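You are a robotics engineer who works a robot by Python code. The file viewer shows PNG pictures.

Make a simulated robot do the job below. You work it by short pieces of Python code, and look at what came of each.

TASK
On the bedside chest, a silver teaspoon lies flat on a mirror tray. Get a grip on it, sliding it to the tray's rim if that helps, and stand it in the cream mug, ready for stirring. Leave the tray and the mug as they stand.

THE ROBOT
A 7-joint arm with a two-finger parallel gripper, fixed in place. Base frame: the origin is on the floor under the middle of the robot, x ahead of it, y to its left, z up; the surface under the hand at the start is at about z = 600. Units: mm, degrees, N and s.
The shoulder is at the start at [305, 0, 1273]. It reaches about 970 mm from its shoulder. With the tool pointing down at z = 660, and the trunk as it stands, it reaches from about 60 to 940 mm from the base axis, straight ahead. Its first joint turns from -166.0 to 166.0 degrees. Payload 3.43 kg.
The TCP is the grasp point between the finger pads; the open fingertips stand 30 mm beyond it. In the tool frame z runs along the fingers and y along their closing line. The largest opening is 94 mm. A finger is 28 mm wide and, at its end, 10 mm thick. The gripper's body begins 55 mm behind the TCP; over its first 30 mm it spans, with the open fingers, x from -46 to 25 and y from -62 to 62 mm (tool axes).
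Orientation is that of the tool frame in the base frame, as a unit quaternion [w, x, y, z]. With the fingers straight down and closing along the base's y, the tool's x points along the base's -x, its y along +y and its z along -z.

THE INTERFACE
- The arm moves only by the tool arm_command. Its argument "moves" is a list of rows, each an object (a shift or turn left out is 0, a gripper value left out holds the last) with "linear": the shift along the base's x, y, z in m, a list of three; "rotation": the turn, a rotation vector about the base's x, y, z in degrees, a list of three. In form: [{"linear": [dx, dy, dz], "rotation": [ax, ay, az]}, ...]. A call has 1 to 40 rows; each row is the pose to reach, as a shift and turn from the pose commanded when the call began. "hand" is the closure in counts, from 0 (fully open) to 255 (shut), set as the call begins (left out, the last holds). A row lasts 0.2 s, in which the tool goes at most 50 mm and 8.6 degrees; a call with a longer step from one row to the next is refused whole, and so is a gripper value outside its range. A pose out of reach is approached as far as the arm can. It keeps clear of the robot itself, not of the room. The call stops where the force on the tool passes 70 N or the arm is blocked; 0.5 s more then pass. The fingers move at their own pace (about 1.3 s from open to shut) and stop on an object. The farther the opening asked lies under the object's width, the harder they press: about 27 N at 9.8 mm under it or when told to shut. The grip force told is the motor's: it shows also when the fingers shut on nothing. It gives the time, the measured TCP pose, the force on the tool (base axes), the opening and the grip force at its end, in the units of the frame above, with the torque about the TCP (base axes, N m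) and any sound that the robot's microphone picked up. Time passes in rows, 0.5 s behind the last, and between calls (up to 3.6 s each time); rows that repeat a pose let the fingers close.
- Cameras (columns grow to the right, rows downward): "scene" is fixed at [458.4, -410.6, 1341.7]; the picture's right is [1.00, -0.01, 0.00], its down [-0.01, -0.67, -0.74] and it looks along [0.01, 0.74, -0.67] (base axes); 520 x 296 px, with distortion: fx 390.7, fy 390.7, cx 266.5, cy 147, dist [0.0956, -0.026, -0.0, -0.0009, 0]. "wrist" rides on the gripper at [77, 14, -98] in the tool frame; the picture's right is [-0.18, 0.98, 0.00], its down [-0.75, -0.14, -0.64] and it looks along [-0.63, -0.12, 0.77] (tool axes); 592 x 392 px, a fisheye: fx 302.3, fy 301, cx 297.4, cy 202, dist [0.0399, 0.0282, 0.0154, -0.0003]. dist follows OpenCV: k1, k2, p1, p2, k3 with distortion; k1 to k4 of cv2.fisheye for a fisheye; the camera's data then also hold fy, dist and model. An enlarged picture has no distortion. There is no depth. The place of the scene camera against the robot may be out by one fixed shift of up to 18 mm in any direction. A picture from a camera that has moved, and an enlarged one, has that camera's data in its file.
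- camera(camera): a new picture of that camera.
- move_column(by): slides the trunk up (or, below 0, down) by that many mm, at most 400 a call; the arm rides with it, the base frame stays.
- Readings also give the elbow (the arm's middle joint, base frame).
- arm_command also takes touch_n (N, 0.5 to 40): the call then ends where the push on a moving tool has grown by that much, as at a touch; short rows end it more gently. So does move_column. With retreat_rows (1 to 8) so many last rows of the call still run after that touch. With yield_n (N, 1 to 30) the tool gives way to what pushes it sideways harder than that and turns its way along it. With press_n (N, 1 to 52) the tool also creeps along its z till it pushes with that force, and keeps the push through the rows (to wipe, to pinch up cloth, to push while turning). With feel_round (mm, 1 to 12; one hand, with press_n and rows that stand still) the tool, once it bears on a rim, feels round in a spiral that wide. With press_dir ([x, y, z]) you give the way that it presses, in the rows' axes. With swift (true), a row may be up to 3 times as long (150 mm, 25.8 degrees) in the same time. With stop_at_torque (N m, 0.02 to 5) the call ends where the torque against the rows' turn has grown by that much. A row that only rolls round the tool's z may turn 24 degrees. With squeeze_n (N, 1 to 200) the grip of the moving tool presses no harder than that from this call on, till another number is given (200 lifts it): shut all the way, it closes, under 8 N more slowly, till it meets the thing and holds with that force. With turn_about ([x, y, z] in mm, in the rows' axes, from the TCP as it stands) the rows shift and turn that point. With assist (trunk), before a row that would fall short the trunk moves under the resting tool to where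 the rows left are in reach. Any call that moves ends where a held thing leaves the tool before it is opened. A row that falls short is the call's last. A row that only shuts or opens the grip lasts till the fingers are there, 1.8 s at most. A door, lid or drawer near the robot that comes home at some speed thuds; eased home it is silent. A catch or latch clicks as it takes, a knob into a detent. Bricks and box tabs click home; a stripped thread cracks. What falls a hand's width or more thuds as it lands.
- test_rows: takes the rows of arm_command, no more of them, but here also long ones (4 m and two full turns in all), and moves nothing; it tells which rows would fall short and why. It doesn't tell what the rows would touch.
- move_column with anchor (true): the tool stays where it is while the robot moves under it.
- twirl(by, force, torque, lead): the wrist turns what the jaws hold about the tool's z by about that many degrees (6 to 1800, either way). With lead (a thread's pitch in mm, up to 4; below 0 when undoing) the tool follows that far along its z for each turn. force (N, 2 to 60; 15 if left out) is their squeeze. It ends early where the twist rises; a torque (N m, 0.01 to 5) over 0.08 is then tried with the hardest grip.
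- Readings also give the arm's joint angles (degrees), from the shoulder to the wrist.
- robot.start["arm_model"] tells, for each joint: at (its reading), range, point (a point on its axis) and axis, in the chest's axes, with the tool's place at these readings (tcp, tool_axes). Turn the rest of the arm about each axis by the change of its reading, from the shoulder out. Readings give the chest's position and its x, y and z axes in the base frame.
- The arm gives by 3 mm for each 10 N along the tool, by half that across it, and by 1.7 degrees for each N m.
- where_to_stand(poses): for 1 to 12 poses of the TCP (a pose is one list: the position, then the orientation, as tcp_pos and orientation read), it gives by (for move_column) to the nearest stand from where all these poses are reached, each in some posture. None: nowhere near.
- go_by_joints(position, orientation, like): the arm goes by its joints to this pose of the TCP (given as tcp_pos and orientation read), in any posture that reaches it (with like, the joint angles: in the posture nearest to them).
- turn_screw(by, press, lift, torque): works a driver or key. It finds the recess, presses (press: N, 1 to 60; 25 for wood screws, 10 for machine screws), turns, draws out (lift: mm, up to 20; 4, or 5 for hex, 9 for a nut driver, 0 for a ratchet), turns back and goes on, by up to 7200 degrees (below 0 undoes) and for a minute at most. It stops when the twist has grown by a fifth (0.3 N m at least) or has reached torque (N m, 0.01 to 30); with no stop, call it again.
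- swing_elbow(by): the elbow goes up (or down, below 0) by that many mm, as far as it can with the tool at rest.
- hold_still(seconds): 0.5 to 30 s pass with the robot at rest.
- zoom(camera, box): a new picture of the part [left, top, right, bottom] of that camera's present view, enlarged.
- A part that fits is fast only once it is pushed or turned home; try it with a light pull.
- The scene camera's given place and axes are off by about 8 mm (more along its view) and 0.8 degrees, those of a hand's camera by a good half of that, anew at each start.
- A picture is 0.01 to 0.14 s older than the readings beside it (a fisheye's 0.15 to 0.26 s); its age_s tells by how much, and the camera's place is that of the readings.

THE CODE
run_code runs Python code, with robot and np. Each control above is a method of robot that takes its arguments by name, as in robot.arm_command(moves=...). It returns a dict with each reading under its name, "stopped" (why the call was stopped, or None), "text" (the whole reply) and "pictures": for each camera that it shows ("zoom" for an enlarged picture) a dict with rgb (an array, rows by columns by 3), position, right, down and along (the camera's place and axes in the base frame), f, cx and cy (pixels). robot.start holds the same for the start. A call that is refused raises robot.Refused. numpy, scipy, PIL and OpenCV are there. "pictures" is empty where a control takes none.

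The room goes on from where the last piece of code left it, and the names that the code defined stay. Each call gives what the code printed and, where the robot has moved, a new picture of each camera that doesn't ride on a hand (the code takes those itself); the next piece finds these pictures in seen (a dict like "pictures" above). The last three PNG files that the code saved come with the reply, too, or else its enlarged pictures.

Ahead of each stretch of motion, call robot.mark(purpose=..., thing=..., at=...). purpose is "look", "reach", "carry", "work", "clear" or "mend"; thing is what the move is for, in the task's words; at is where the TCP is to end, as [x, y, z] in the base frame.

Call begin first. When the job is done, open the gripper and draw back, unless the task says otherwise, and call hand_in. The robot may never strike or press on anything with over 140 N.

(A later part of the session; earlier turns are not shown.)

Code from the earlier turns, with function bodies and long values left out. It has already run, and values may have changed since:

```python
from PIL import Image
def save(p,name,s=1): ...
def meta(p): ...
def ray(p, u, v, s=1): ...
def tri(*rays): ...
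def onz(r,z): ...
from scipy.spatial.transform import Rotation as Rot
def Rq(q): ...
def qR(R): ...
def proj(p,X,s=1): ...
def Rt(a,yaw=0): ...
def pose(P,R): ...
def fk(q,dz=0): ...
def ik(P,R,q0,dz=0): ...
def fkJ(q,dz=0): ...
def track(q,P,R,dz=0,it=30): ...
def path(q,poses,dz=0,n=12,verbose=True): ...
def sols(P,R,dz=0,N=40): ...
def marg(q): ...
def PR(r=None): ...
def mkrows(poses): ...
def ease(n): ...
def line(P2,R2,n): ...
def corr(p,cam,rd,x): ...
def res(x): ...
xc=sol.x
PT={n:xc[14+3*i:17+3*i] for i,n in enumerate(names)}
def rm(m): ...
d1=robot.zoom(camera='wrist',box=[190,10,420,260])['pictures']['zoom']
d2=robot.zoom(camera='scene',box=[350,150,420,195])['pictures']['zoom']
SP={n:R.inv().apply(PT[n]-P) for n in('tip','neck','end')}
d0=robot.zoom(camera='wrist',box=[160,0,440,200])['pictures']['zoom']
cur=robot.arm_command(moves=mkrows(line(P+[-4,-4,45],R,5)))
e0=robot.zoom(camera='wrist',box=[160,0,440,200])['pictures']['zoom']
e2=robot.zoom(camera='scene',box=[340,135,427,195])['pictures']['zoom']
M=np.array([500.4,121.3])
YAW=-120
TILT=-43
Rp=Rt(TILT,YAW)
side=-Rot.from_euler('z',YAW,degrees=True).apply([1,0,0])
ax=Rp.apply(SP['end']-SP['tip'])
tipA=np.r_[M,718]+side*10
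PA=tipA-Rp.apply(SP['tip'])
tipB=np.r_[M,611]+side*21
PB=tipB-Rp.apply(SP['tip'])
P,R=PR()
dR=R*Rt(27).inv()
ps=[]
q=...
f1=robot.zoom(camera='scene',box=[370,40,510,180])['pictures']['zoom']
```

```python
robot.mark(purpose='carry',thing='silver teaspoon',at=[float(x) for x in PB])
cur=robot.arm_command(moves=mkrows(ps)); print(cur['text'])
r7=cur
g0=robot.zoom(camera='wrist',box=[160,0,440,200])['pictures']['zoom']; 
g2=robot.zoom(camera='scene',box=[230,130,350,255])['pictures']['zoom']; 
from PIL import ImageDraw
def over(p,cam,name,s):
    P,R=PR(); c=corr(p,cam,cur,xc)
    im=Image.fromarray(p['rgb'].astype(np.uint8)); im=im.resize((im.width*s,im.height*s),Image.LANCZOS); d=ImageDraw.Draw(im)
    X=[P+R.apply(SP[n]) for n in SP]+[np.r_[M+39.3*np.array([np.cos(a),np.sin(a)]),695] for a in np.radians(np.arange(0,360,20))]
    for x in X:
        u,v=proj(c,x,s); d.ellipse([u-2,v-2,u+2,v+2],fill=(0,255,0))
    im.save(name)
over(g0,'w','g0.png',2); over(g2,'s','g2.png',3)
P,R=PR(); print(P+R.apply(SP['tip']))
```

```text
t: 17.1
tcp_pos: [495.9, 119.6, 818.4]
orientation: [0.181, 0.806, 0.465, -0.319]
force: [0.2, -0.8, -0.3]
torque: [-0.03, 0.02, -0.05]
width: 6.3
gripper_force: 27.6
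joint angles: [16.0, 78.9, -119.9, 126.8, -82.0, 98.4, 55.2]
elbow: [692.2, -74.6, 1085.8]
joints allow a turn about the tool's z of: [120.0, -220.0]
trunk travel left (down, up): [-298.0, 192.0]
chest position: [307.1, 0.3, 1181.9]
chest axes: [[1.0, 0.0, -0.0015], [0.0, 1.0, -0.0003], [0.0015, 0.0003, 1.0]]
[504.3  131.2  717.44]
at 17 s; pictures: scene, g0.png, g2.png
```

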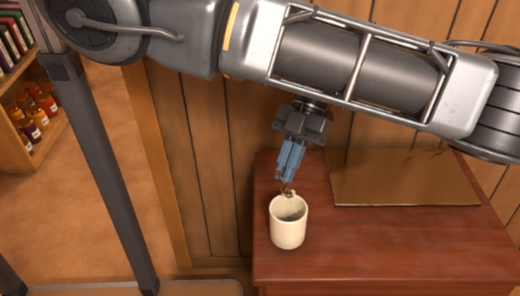

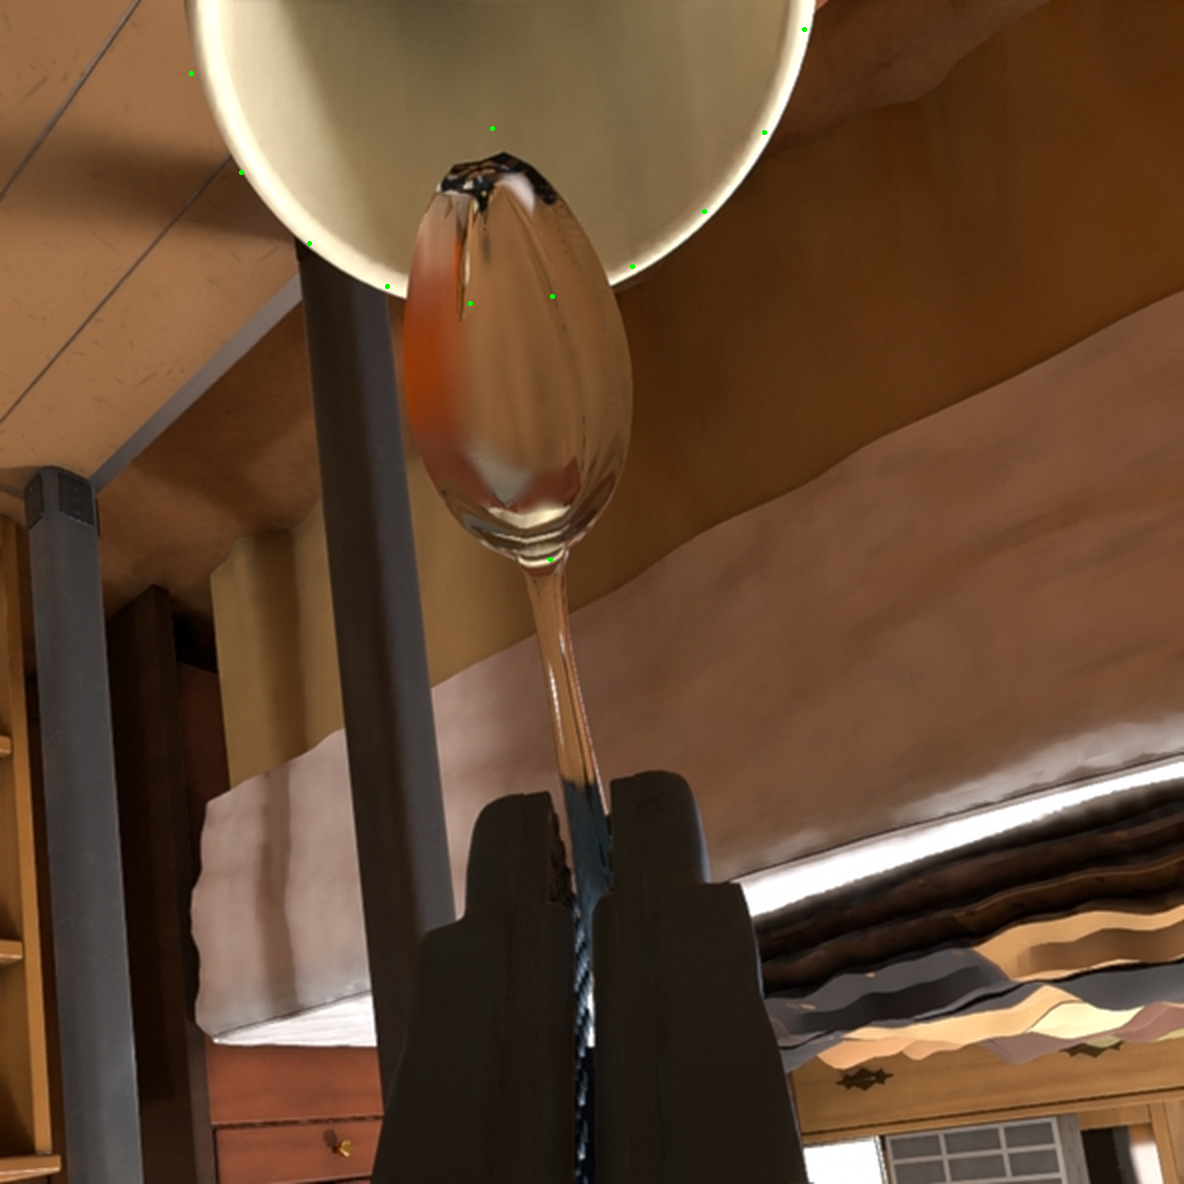

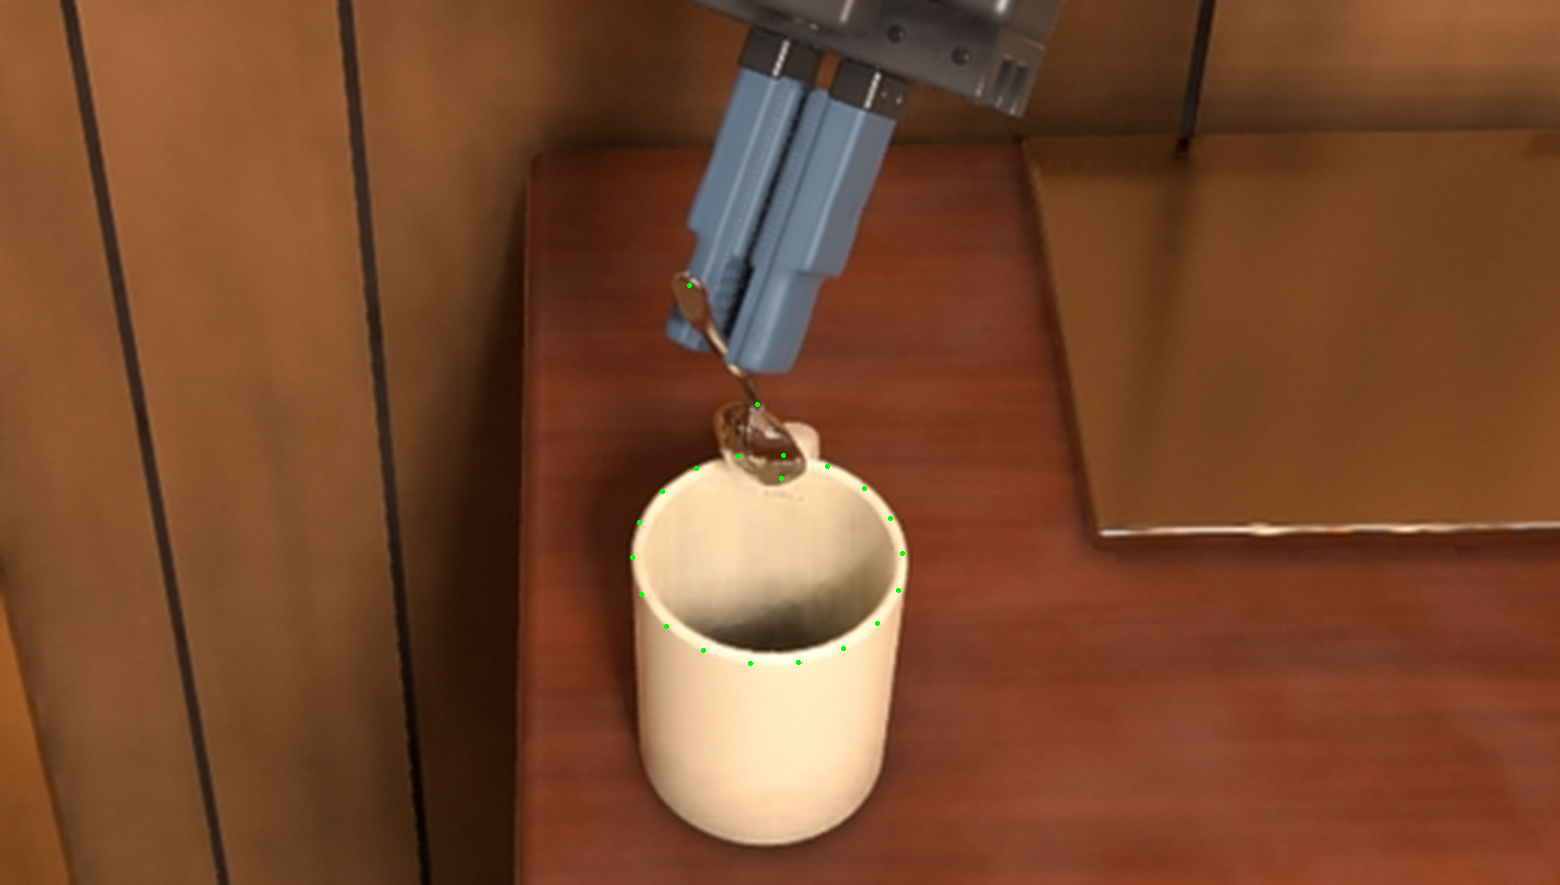

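```python
cur=robot.arm_command(moves=mkrows(line(PB+[0,0,9],Rp,8))); print(cur['text'])
r8=cur
h0=robot.zoom(camera='wrist',box=[160,0,440,200])['pictures']['zoom']; 
if not cur['stopped'] and np.linalg.norm(cur['force'])<3:
    cur=robot.arm_command(moves=[{'linear':[0,0,-0.001*k],'rotation':[0,0,0]} for k in range(1,12)],touch_n=2); print(cur['text'])
h1=robot.zoom(camera='wrist',box=[160,0,440,200])['pictures']['zoom']; 
h2=robot.zoom(camera='scene',box=[240,160,340,255])['pictures']['zoom']; 
Image.fromarray(np.hstack([h0['rgb'],h1['rgb']]).astype(np.uint8)).save('h0.png'); over(h2,'s','h2.png',3)
P,R=PR(); print(P+R.apply(SP['tip']))
```

```text
t: 19.0
tcp_pos: [501.0, 127.8, 721.7]
orientation: [0.184, 0.806, 0.464, -0.317]
force: [-0.2, 0.7, -0.9]
torque: [-0.04, -0.01, 0.0]
width: 6.3
gripper_force: 27.0
joint angles: [13.1, 71.5, -127.3, 114.6, -90.9, 94.2, 49.4]
elbow: [677.5, -53.1, 1033.8]
joints allow a turn about the tool's z of: [120.0, -220.0]
trunk travel left (down, up): [-298.0, 192.0]
chest position: [307.1, -0.0, 1182.9]
chest axes: [[1.0, 0.0, -0.0015], [0.0, 1.0, -0.0003], [0.0015, 0.0003, 1.0]]
t: 21.4
tcp_pos: [499.9, 128.2, 710.5]
orientation: [0.184, 0.806, 0.465, -0.316]
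force: [0.5, -0.1, -0.1]
torque: [-0.02, 0.0, -0.01]
width: 6.3
gripper_force: 26.8
joint angles: [12.8, 70.7, -128.1, 113.4, -91.8, 93.5, 48.9]
elbow: [676.0, -50.8, 1026.7]
joints allow a turn about the tool's z of: [120.0, -220.0]
trunk travel left (down, up): [-298.0, 192.0]
chest position: [307.1, -0.0, 1182.9]
chest axes: [[1.0, 0.0, -0.0015], [0.0, 1.0, -0.0003], [0.0015, 0.0003, 1.0]]
[509.03 139.62 609.58]
at 21 s; pictures: scene, h0.png, h2.png
```

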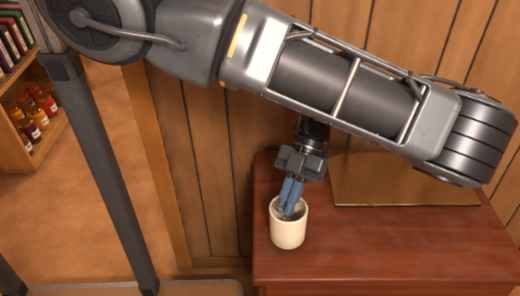

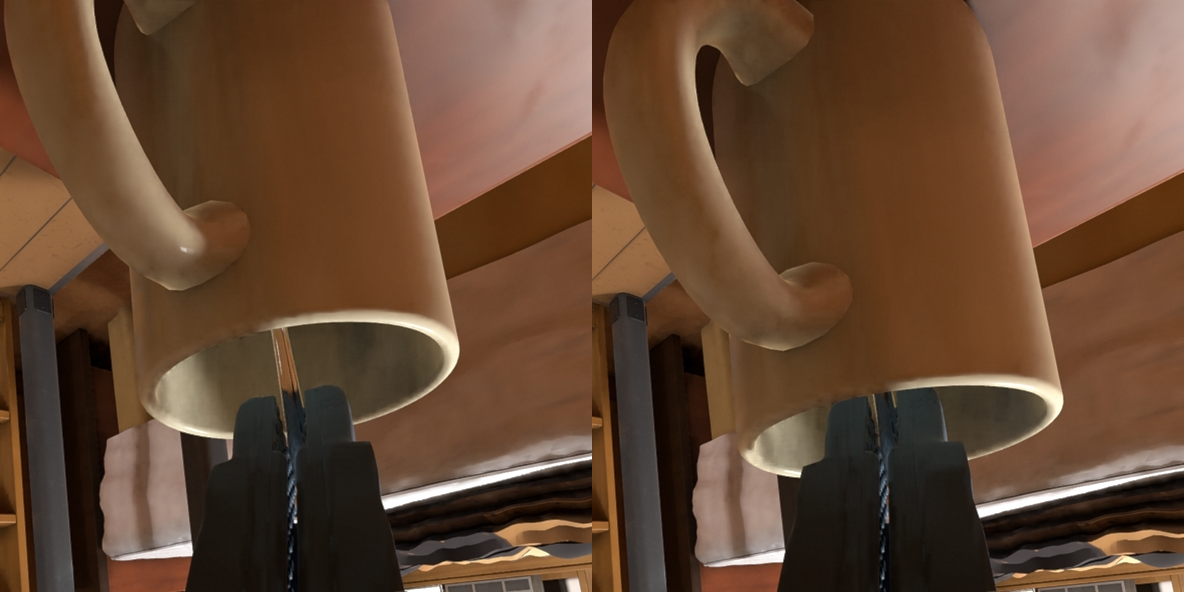

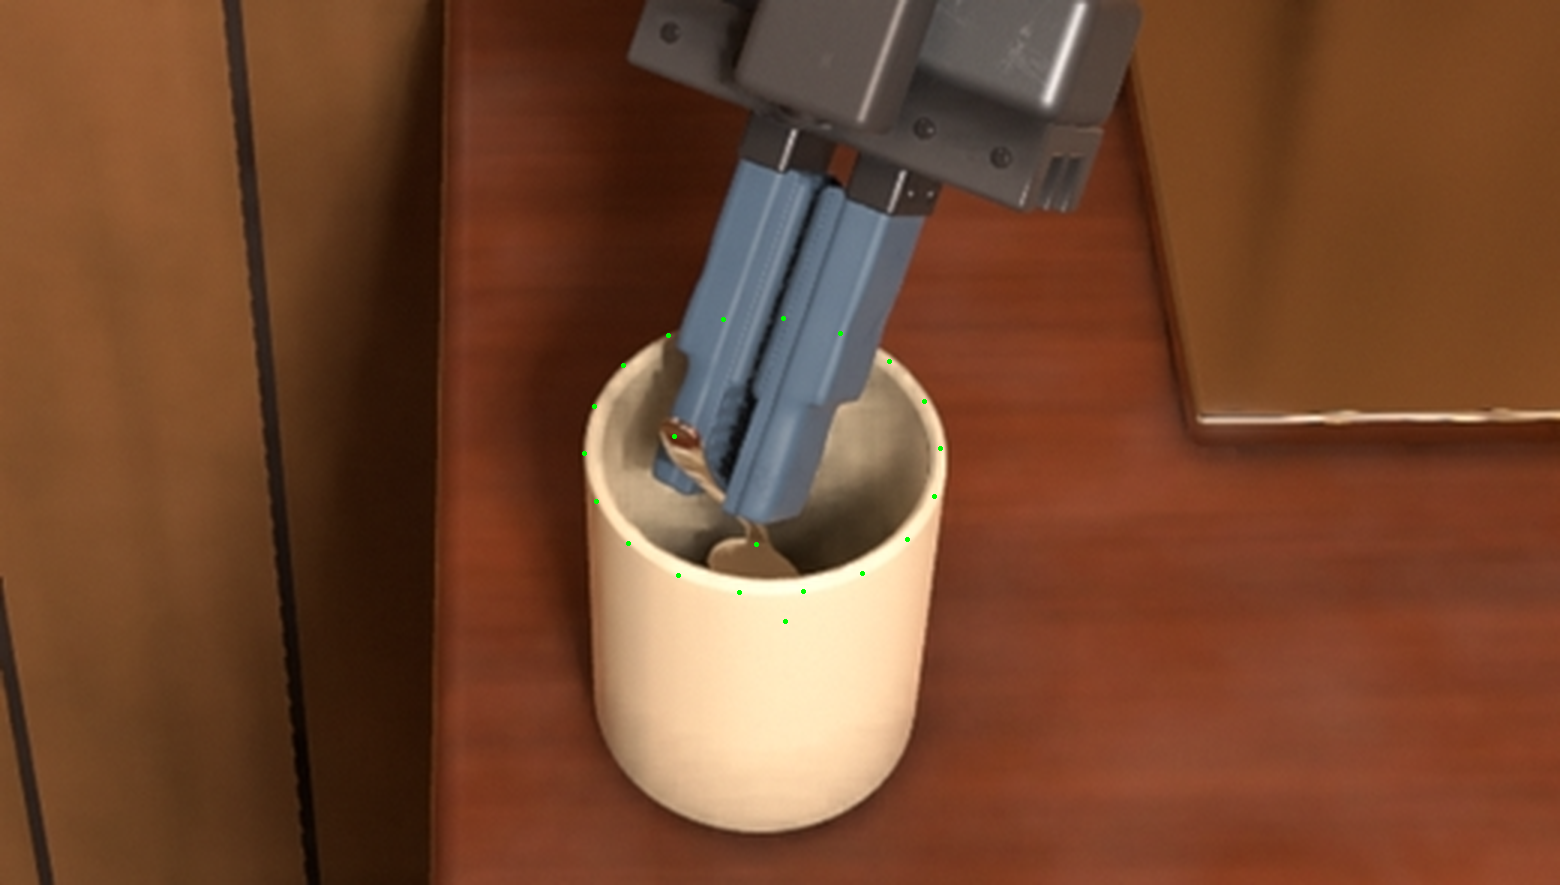

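```python
cur=robot.arm_command(moves=[{'linear':[0.0002*k,0.0001*k,-0.0008*k],'rotation':[0,0,0]} for k in range(1,8)],touch_n=2); print(cur['text'])
i1=robot.zoom(camera='wrist',box=[160,0,440,200])['pictures']['zoom']; save(i1,'i1.png',2)
i2=robot.zoom(camera='scene',box=[240,160,340,255])['pictures']['zoom']; over(i2,'s','i2.png',3)
P,R=PR(); print(P+R.apply(SP['tip']))
```

```text
t: 22.8
tcp_pos: [501.0, 128.5, 708.5]
orientation: [0.186, 0.806, 0.464, -0.317]
force: [0.2, -1.5, 2.2]
torque: [-0.03, -0.03, -0.01]
width: 6.3
gripper_force: 27.0
joint angles: [12.6, 70.6, -128.2, 113.0, -91.9, 93.4, 48.8]
elbow: [675.2, -49.2, 1029.3]
joints allow a turn about the tool's z of: [120.0, -220.0]
trunk travel left (down, up): [-299.0, 191.0]
chest position: [307.1, -0.0, 1182.9]
chest axes: [[1.0, 0.0, -0.0015], [0.0, 1.0, -0.0003], [0.0015, 0.0003, 1.0]]
stopped in row 4: the force on the tool changed by as much as was asked; the commanded pose now lies on the row's line, as far along as the tool got
[510.2  139.43 607.53]
at 23 s; pictures: scene, i1.png, i2.png
```

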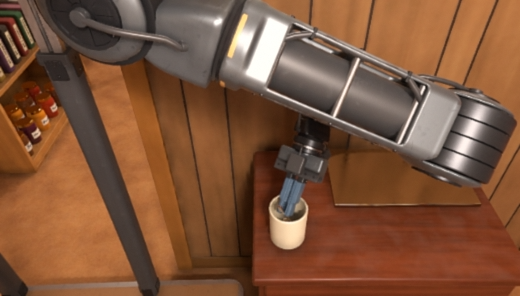

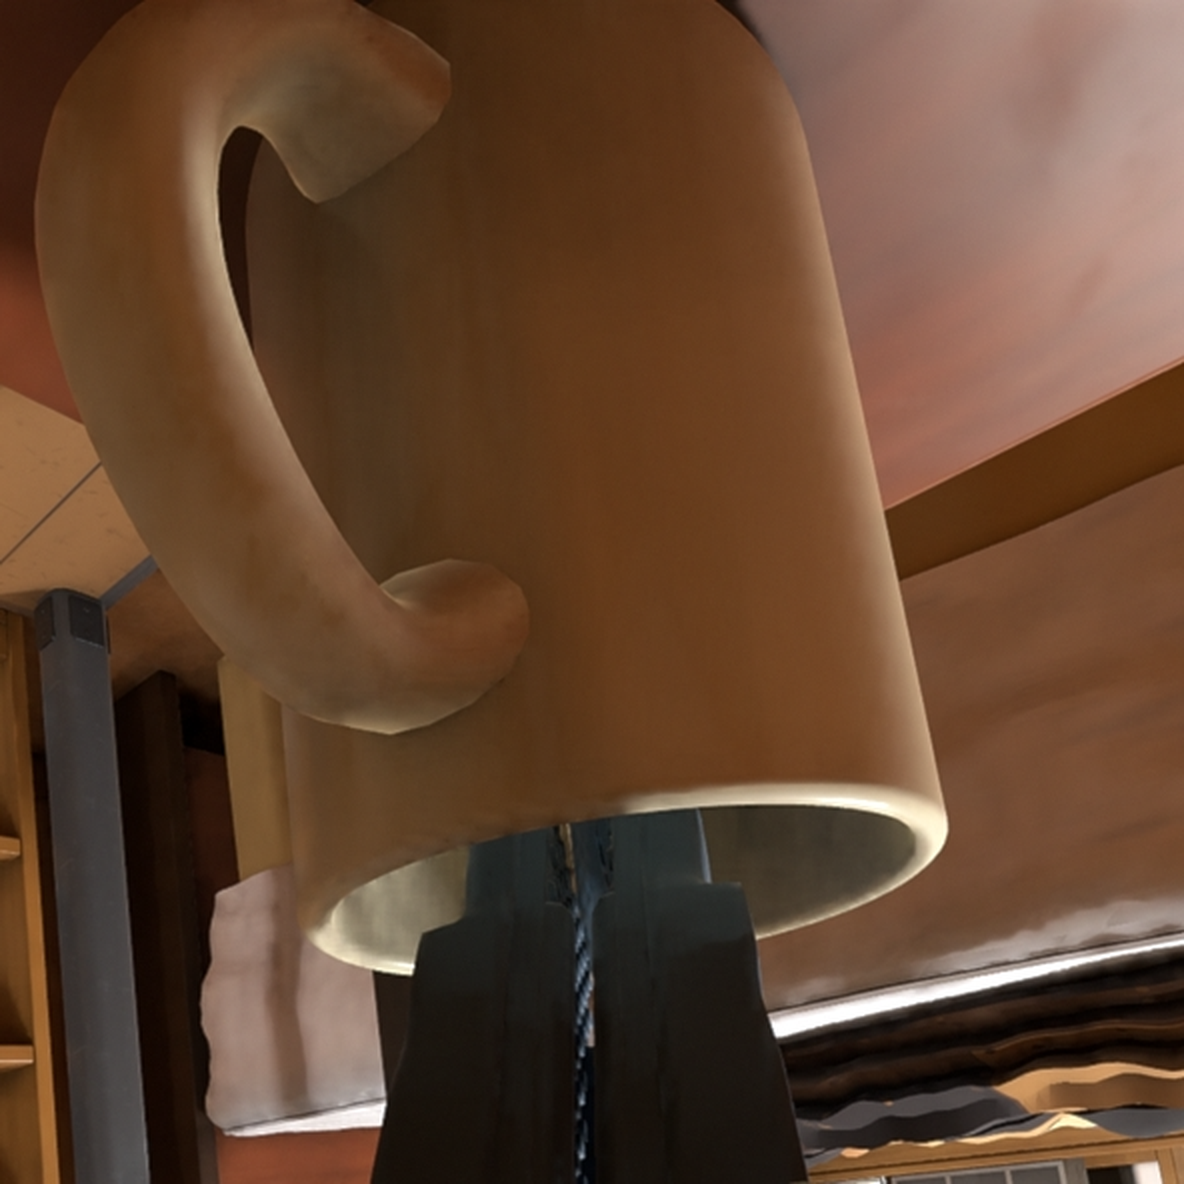

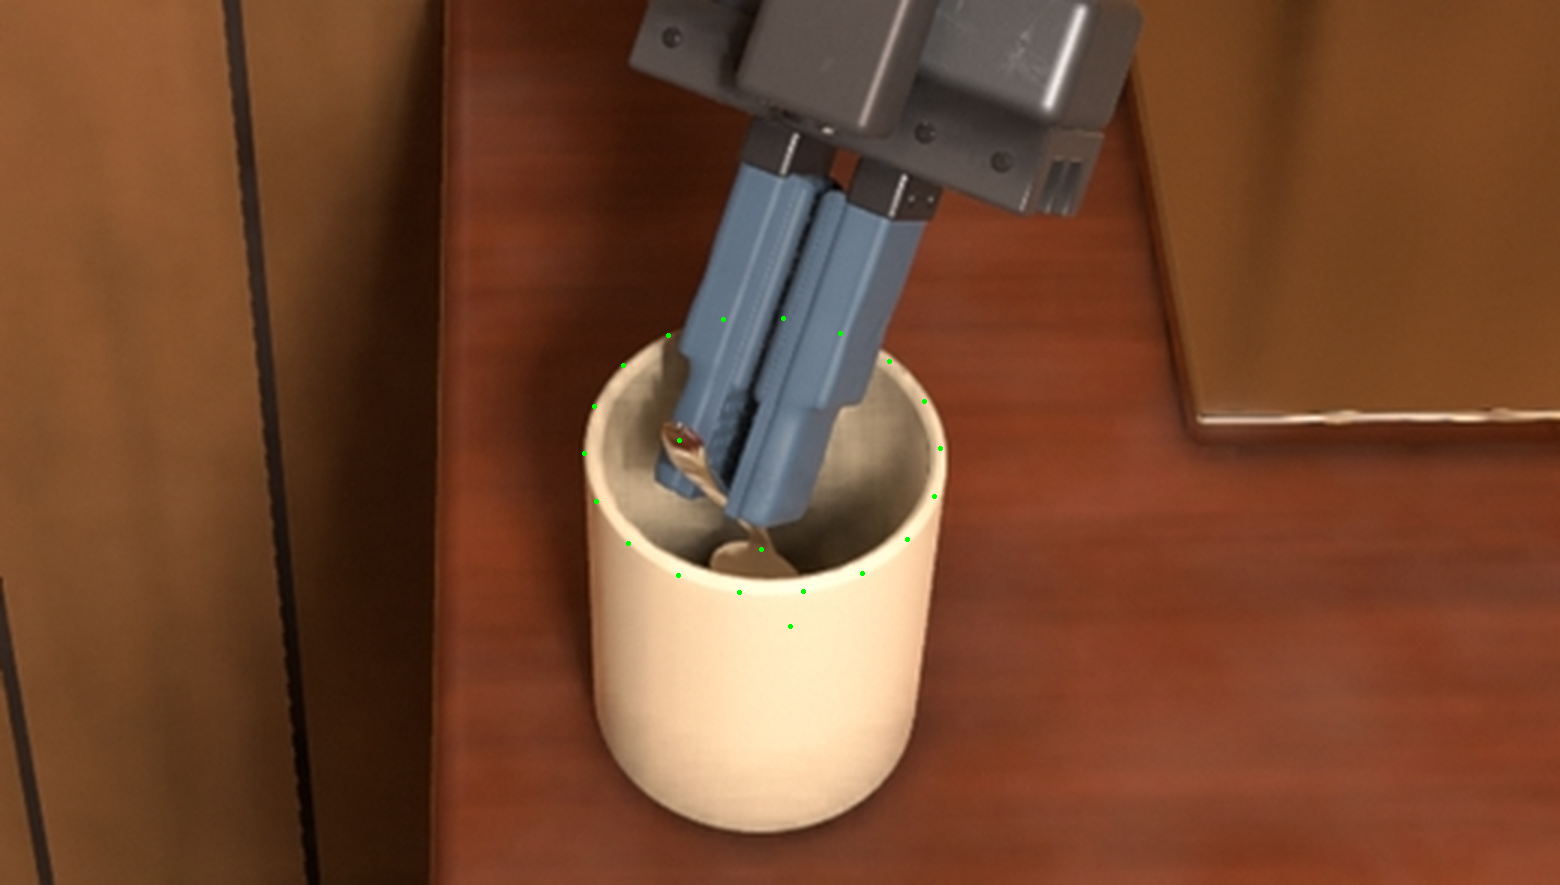

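```python
P,R=PR(); Pout=P+R.apply([0,0,-85])+[0,0,60]
robot.mark(purpose='clear',thing='silver teaspoon',at=[float(x) for x in Pout])
cur=robot.arm_command(moves=[{'linear':[0,0,0],'rotation':[0,0,0]}],hand=211); print(cur['text'])
j2=robot.zoom(camera='scene',box=[240,160,340,255])['pictures']['zoom']; save(j2,'j2.png',3)
print(robot.test_rows(moves=mkrows(line(Pout,R,7)))['text'])
```

```text
t: 23.5
tcp_pos: [501.2, 128.1, 708.6]
orientation: [0.186, 0.804, 0.468, -0.316]
force: [0.6, -0.5, -0.1]
mean force: [-0.06, -0.23, 0.19]
torque: [0.0, -0.03, 0.01]
width: 16.5
gripper_force: 0.0
joint angles: [12.4, 70.7, -128.3, 113.0, -91.9, 93.5, 48.5]
elbow: [675.7, -48.6, 1029.1]
joints allow a turn about the tool's z of: [120.0, -220.0]
trunk travel left (down, up): [-299.0, 191.0]
chest position: [307.1, -0.0, 1182.9]
chest axes: [[1.0, 0.0, -0.0015], [0.0, 1.0, -0.0003], [0.0015, 0.0003, 1.0]]
every row is in reach
at 24 s; pictures: scene, j2.png
```

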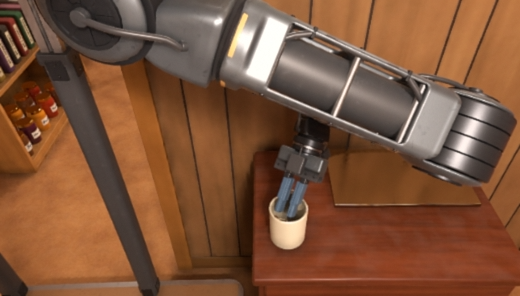

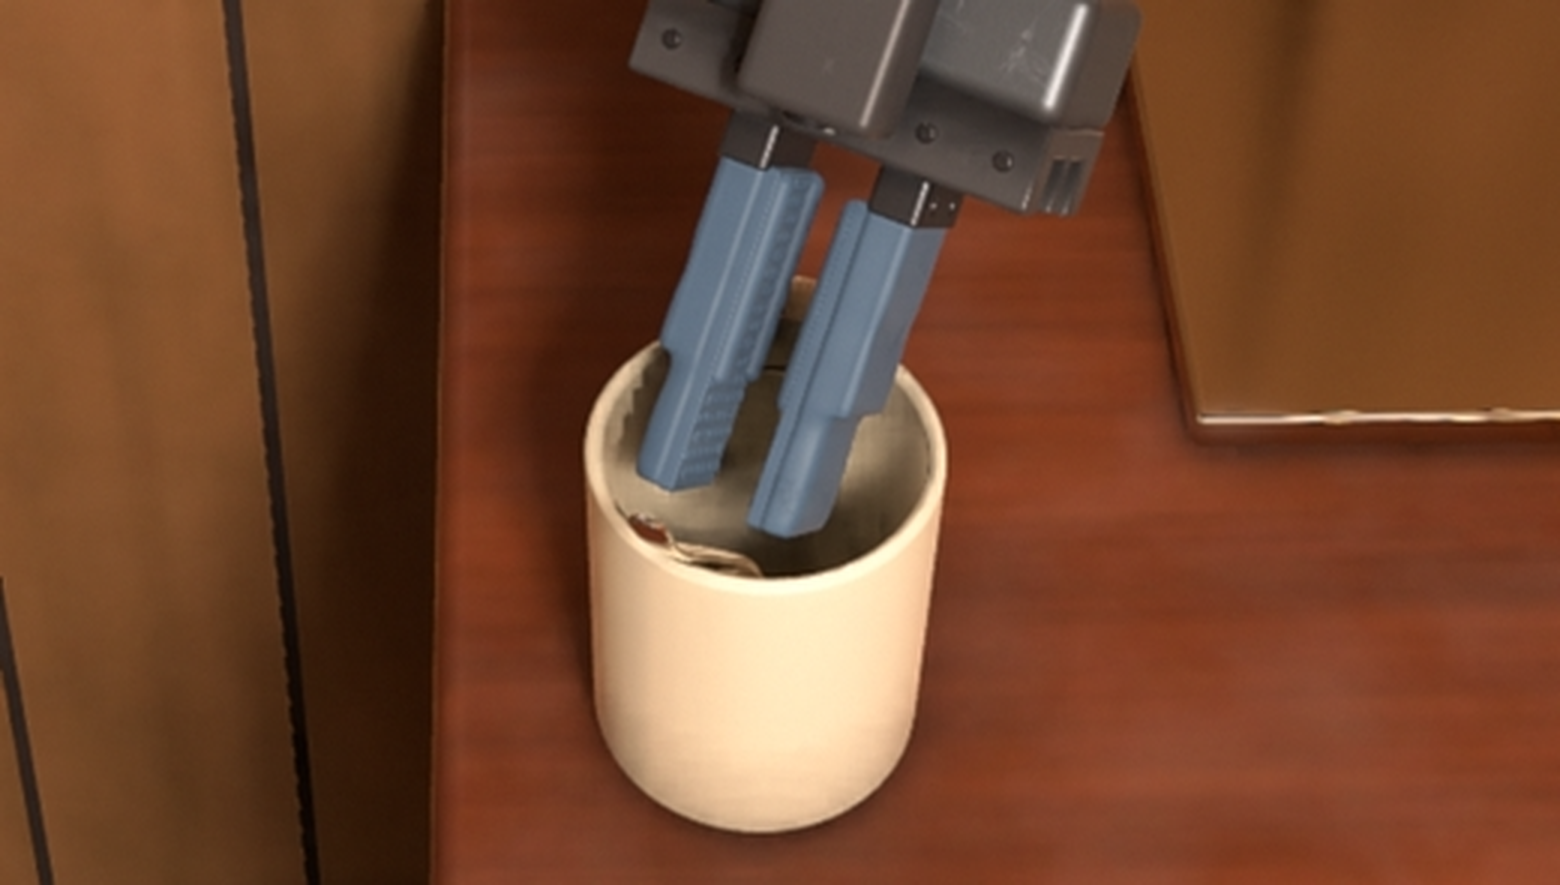

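```python
P,R=PR(); Pout=P+R.apply([0,0,-50])+[0,0,115]
robot.mark(purpose='clear',thing='silver teaspoon',at=[float(x) for x in Pout])
cur=robot.arm_command(moves=mkrows(line(P+R.apply([0,0,-25])+[0,0,35],R,4))); print(cur['stopped'],cur['force'])
if not cur['stopped']:
    cur=robot.arm_command(moves=mkrows(line(Pout,R,6)),hand=0); print(cur['text'])
k1=robot.zoom(camera='wrist',box=[150,0,450,120])['pictures']['zoom']; save(k1,'k1.png',2)
k2=robot.zoom(camera='scene',box=[260,185,320,255])['pictures']['zoom']; save(k2,'k2.png',3)
k3=robot.zoom(camera='scene',box=[240,130,520,296])['pictures']['zoom']; save(k3,'k3.png',2)
```

```text
None [0.3, -0.3, 0.0]
t: 26.3
tcp_pos: [517.5, 159.3, 863.5]
orientation: [0.185, 0.806, 0.465, -0.317]
force: [0.6, 0.0, -0.2]
torque: [0.0, 0.01, -0.02]
width: 94.0
gripper_force: 0.0
joint angles: [10.3, 85.3, -114.6, 123.4, -73.1, 97.8, 53.9]
elbow: [706.4, -36.8, 1135.0]
joints allow a turn about the tool's z of: [140.0, -230.0]
trunk travel left (down, up): [-299.0, 191.0]
chest position: [306.3, -0.3, 1182.9]
chest axes: [[1.0, 0.0, -0.0015], [0.0, 1.0, -0.0004], [0.0015, 0.0004, 1.0]]
at 26 s; pictures: scene, k1.png, k2.png, k3.png
```

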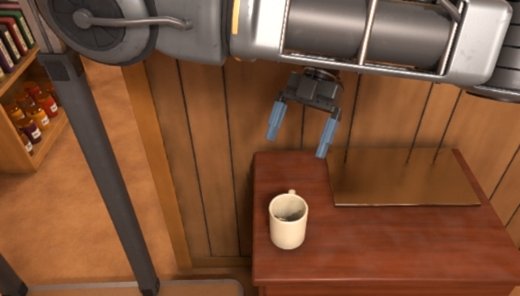

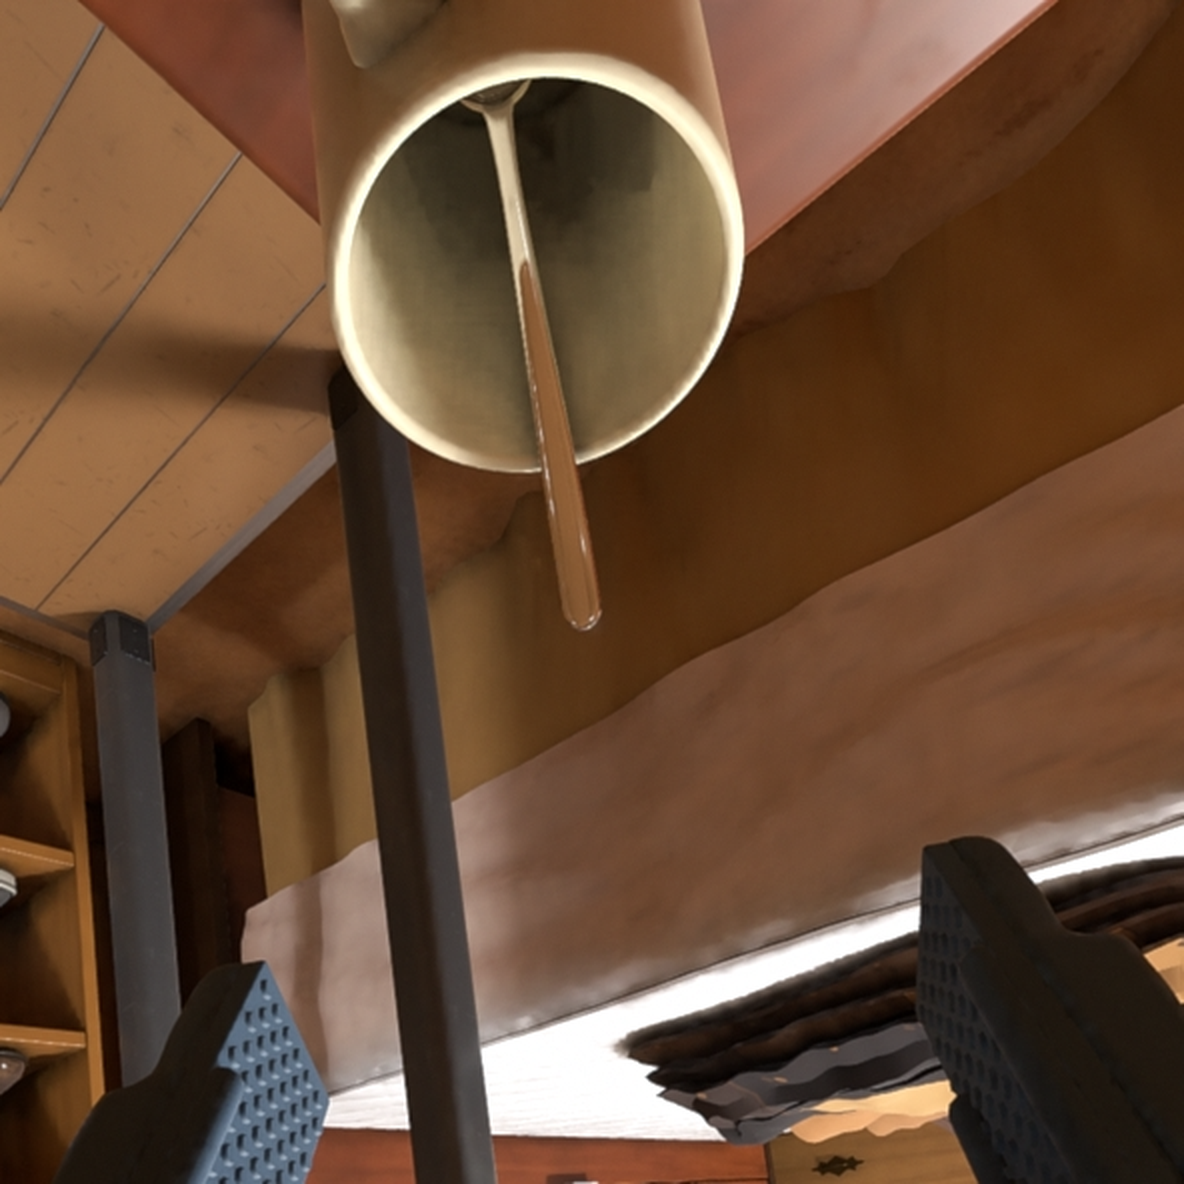

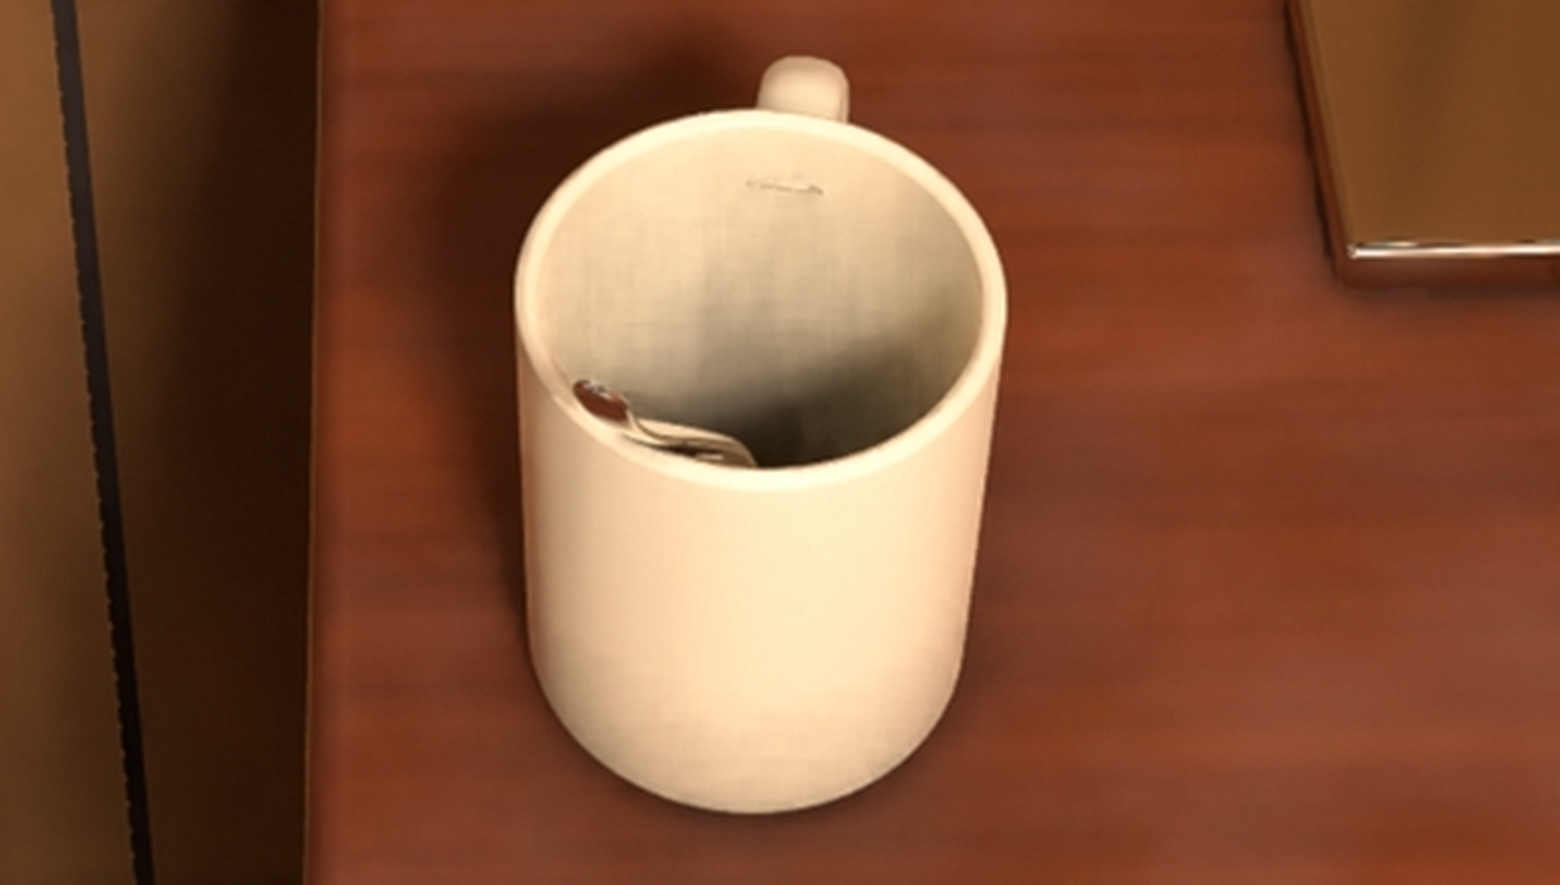

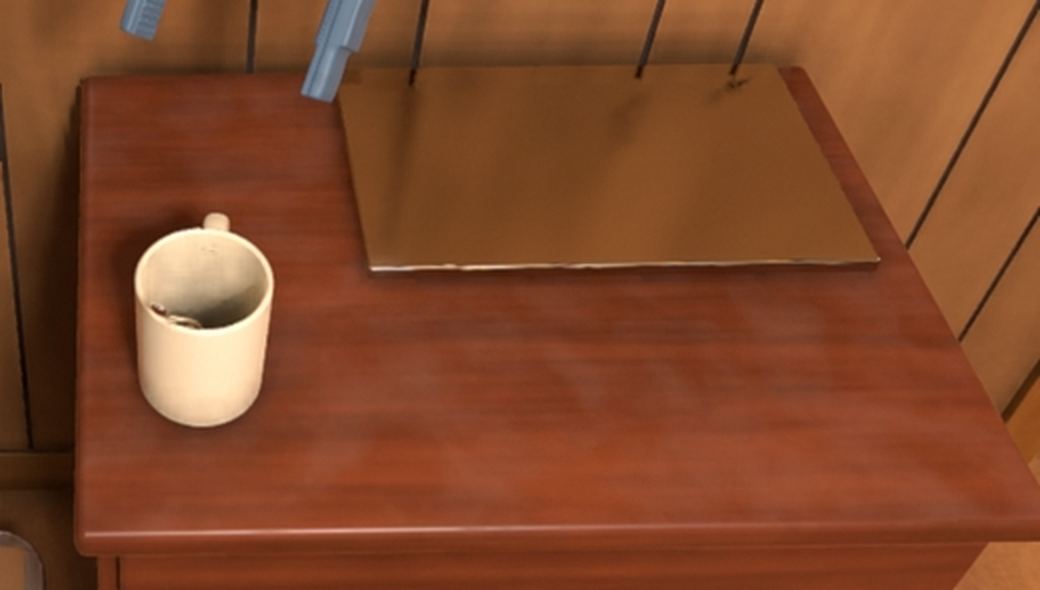

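Request:
hand_in()

```text
Handed in.
```

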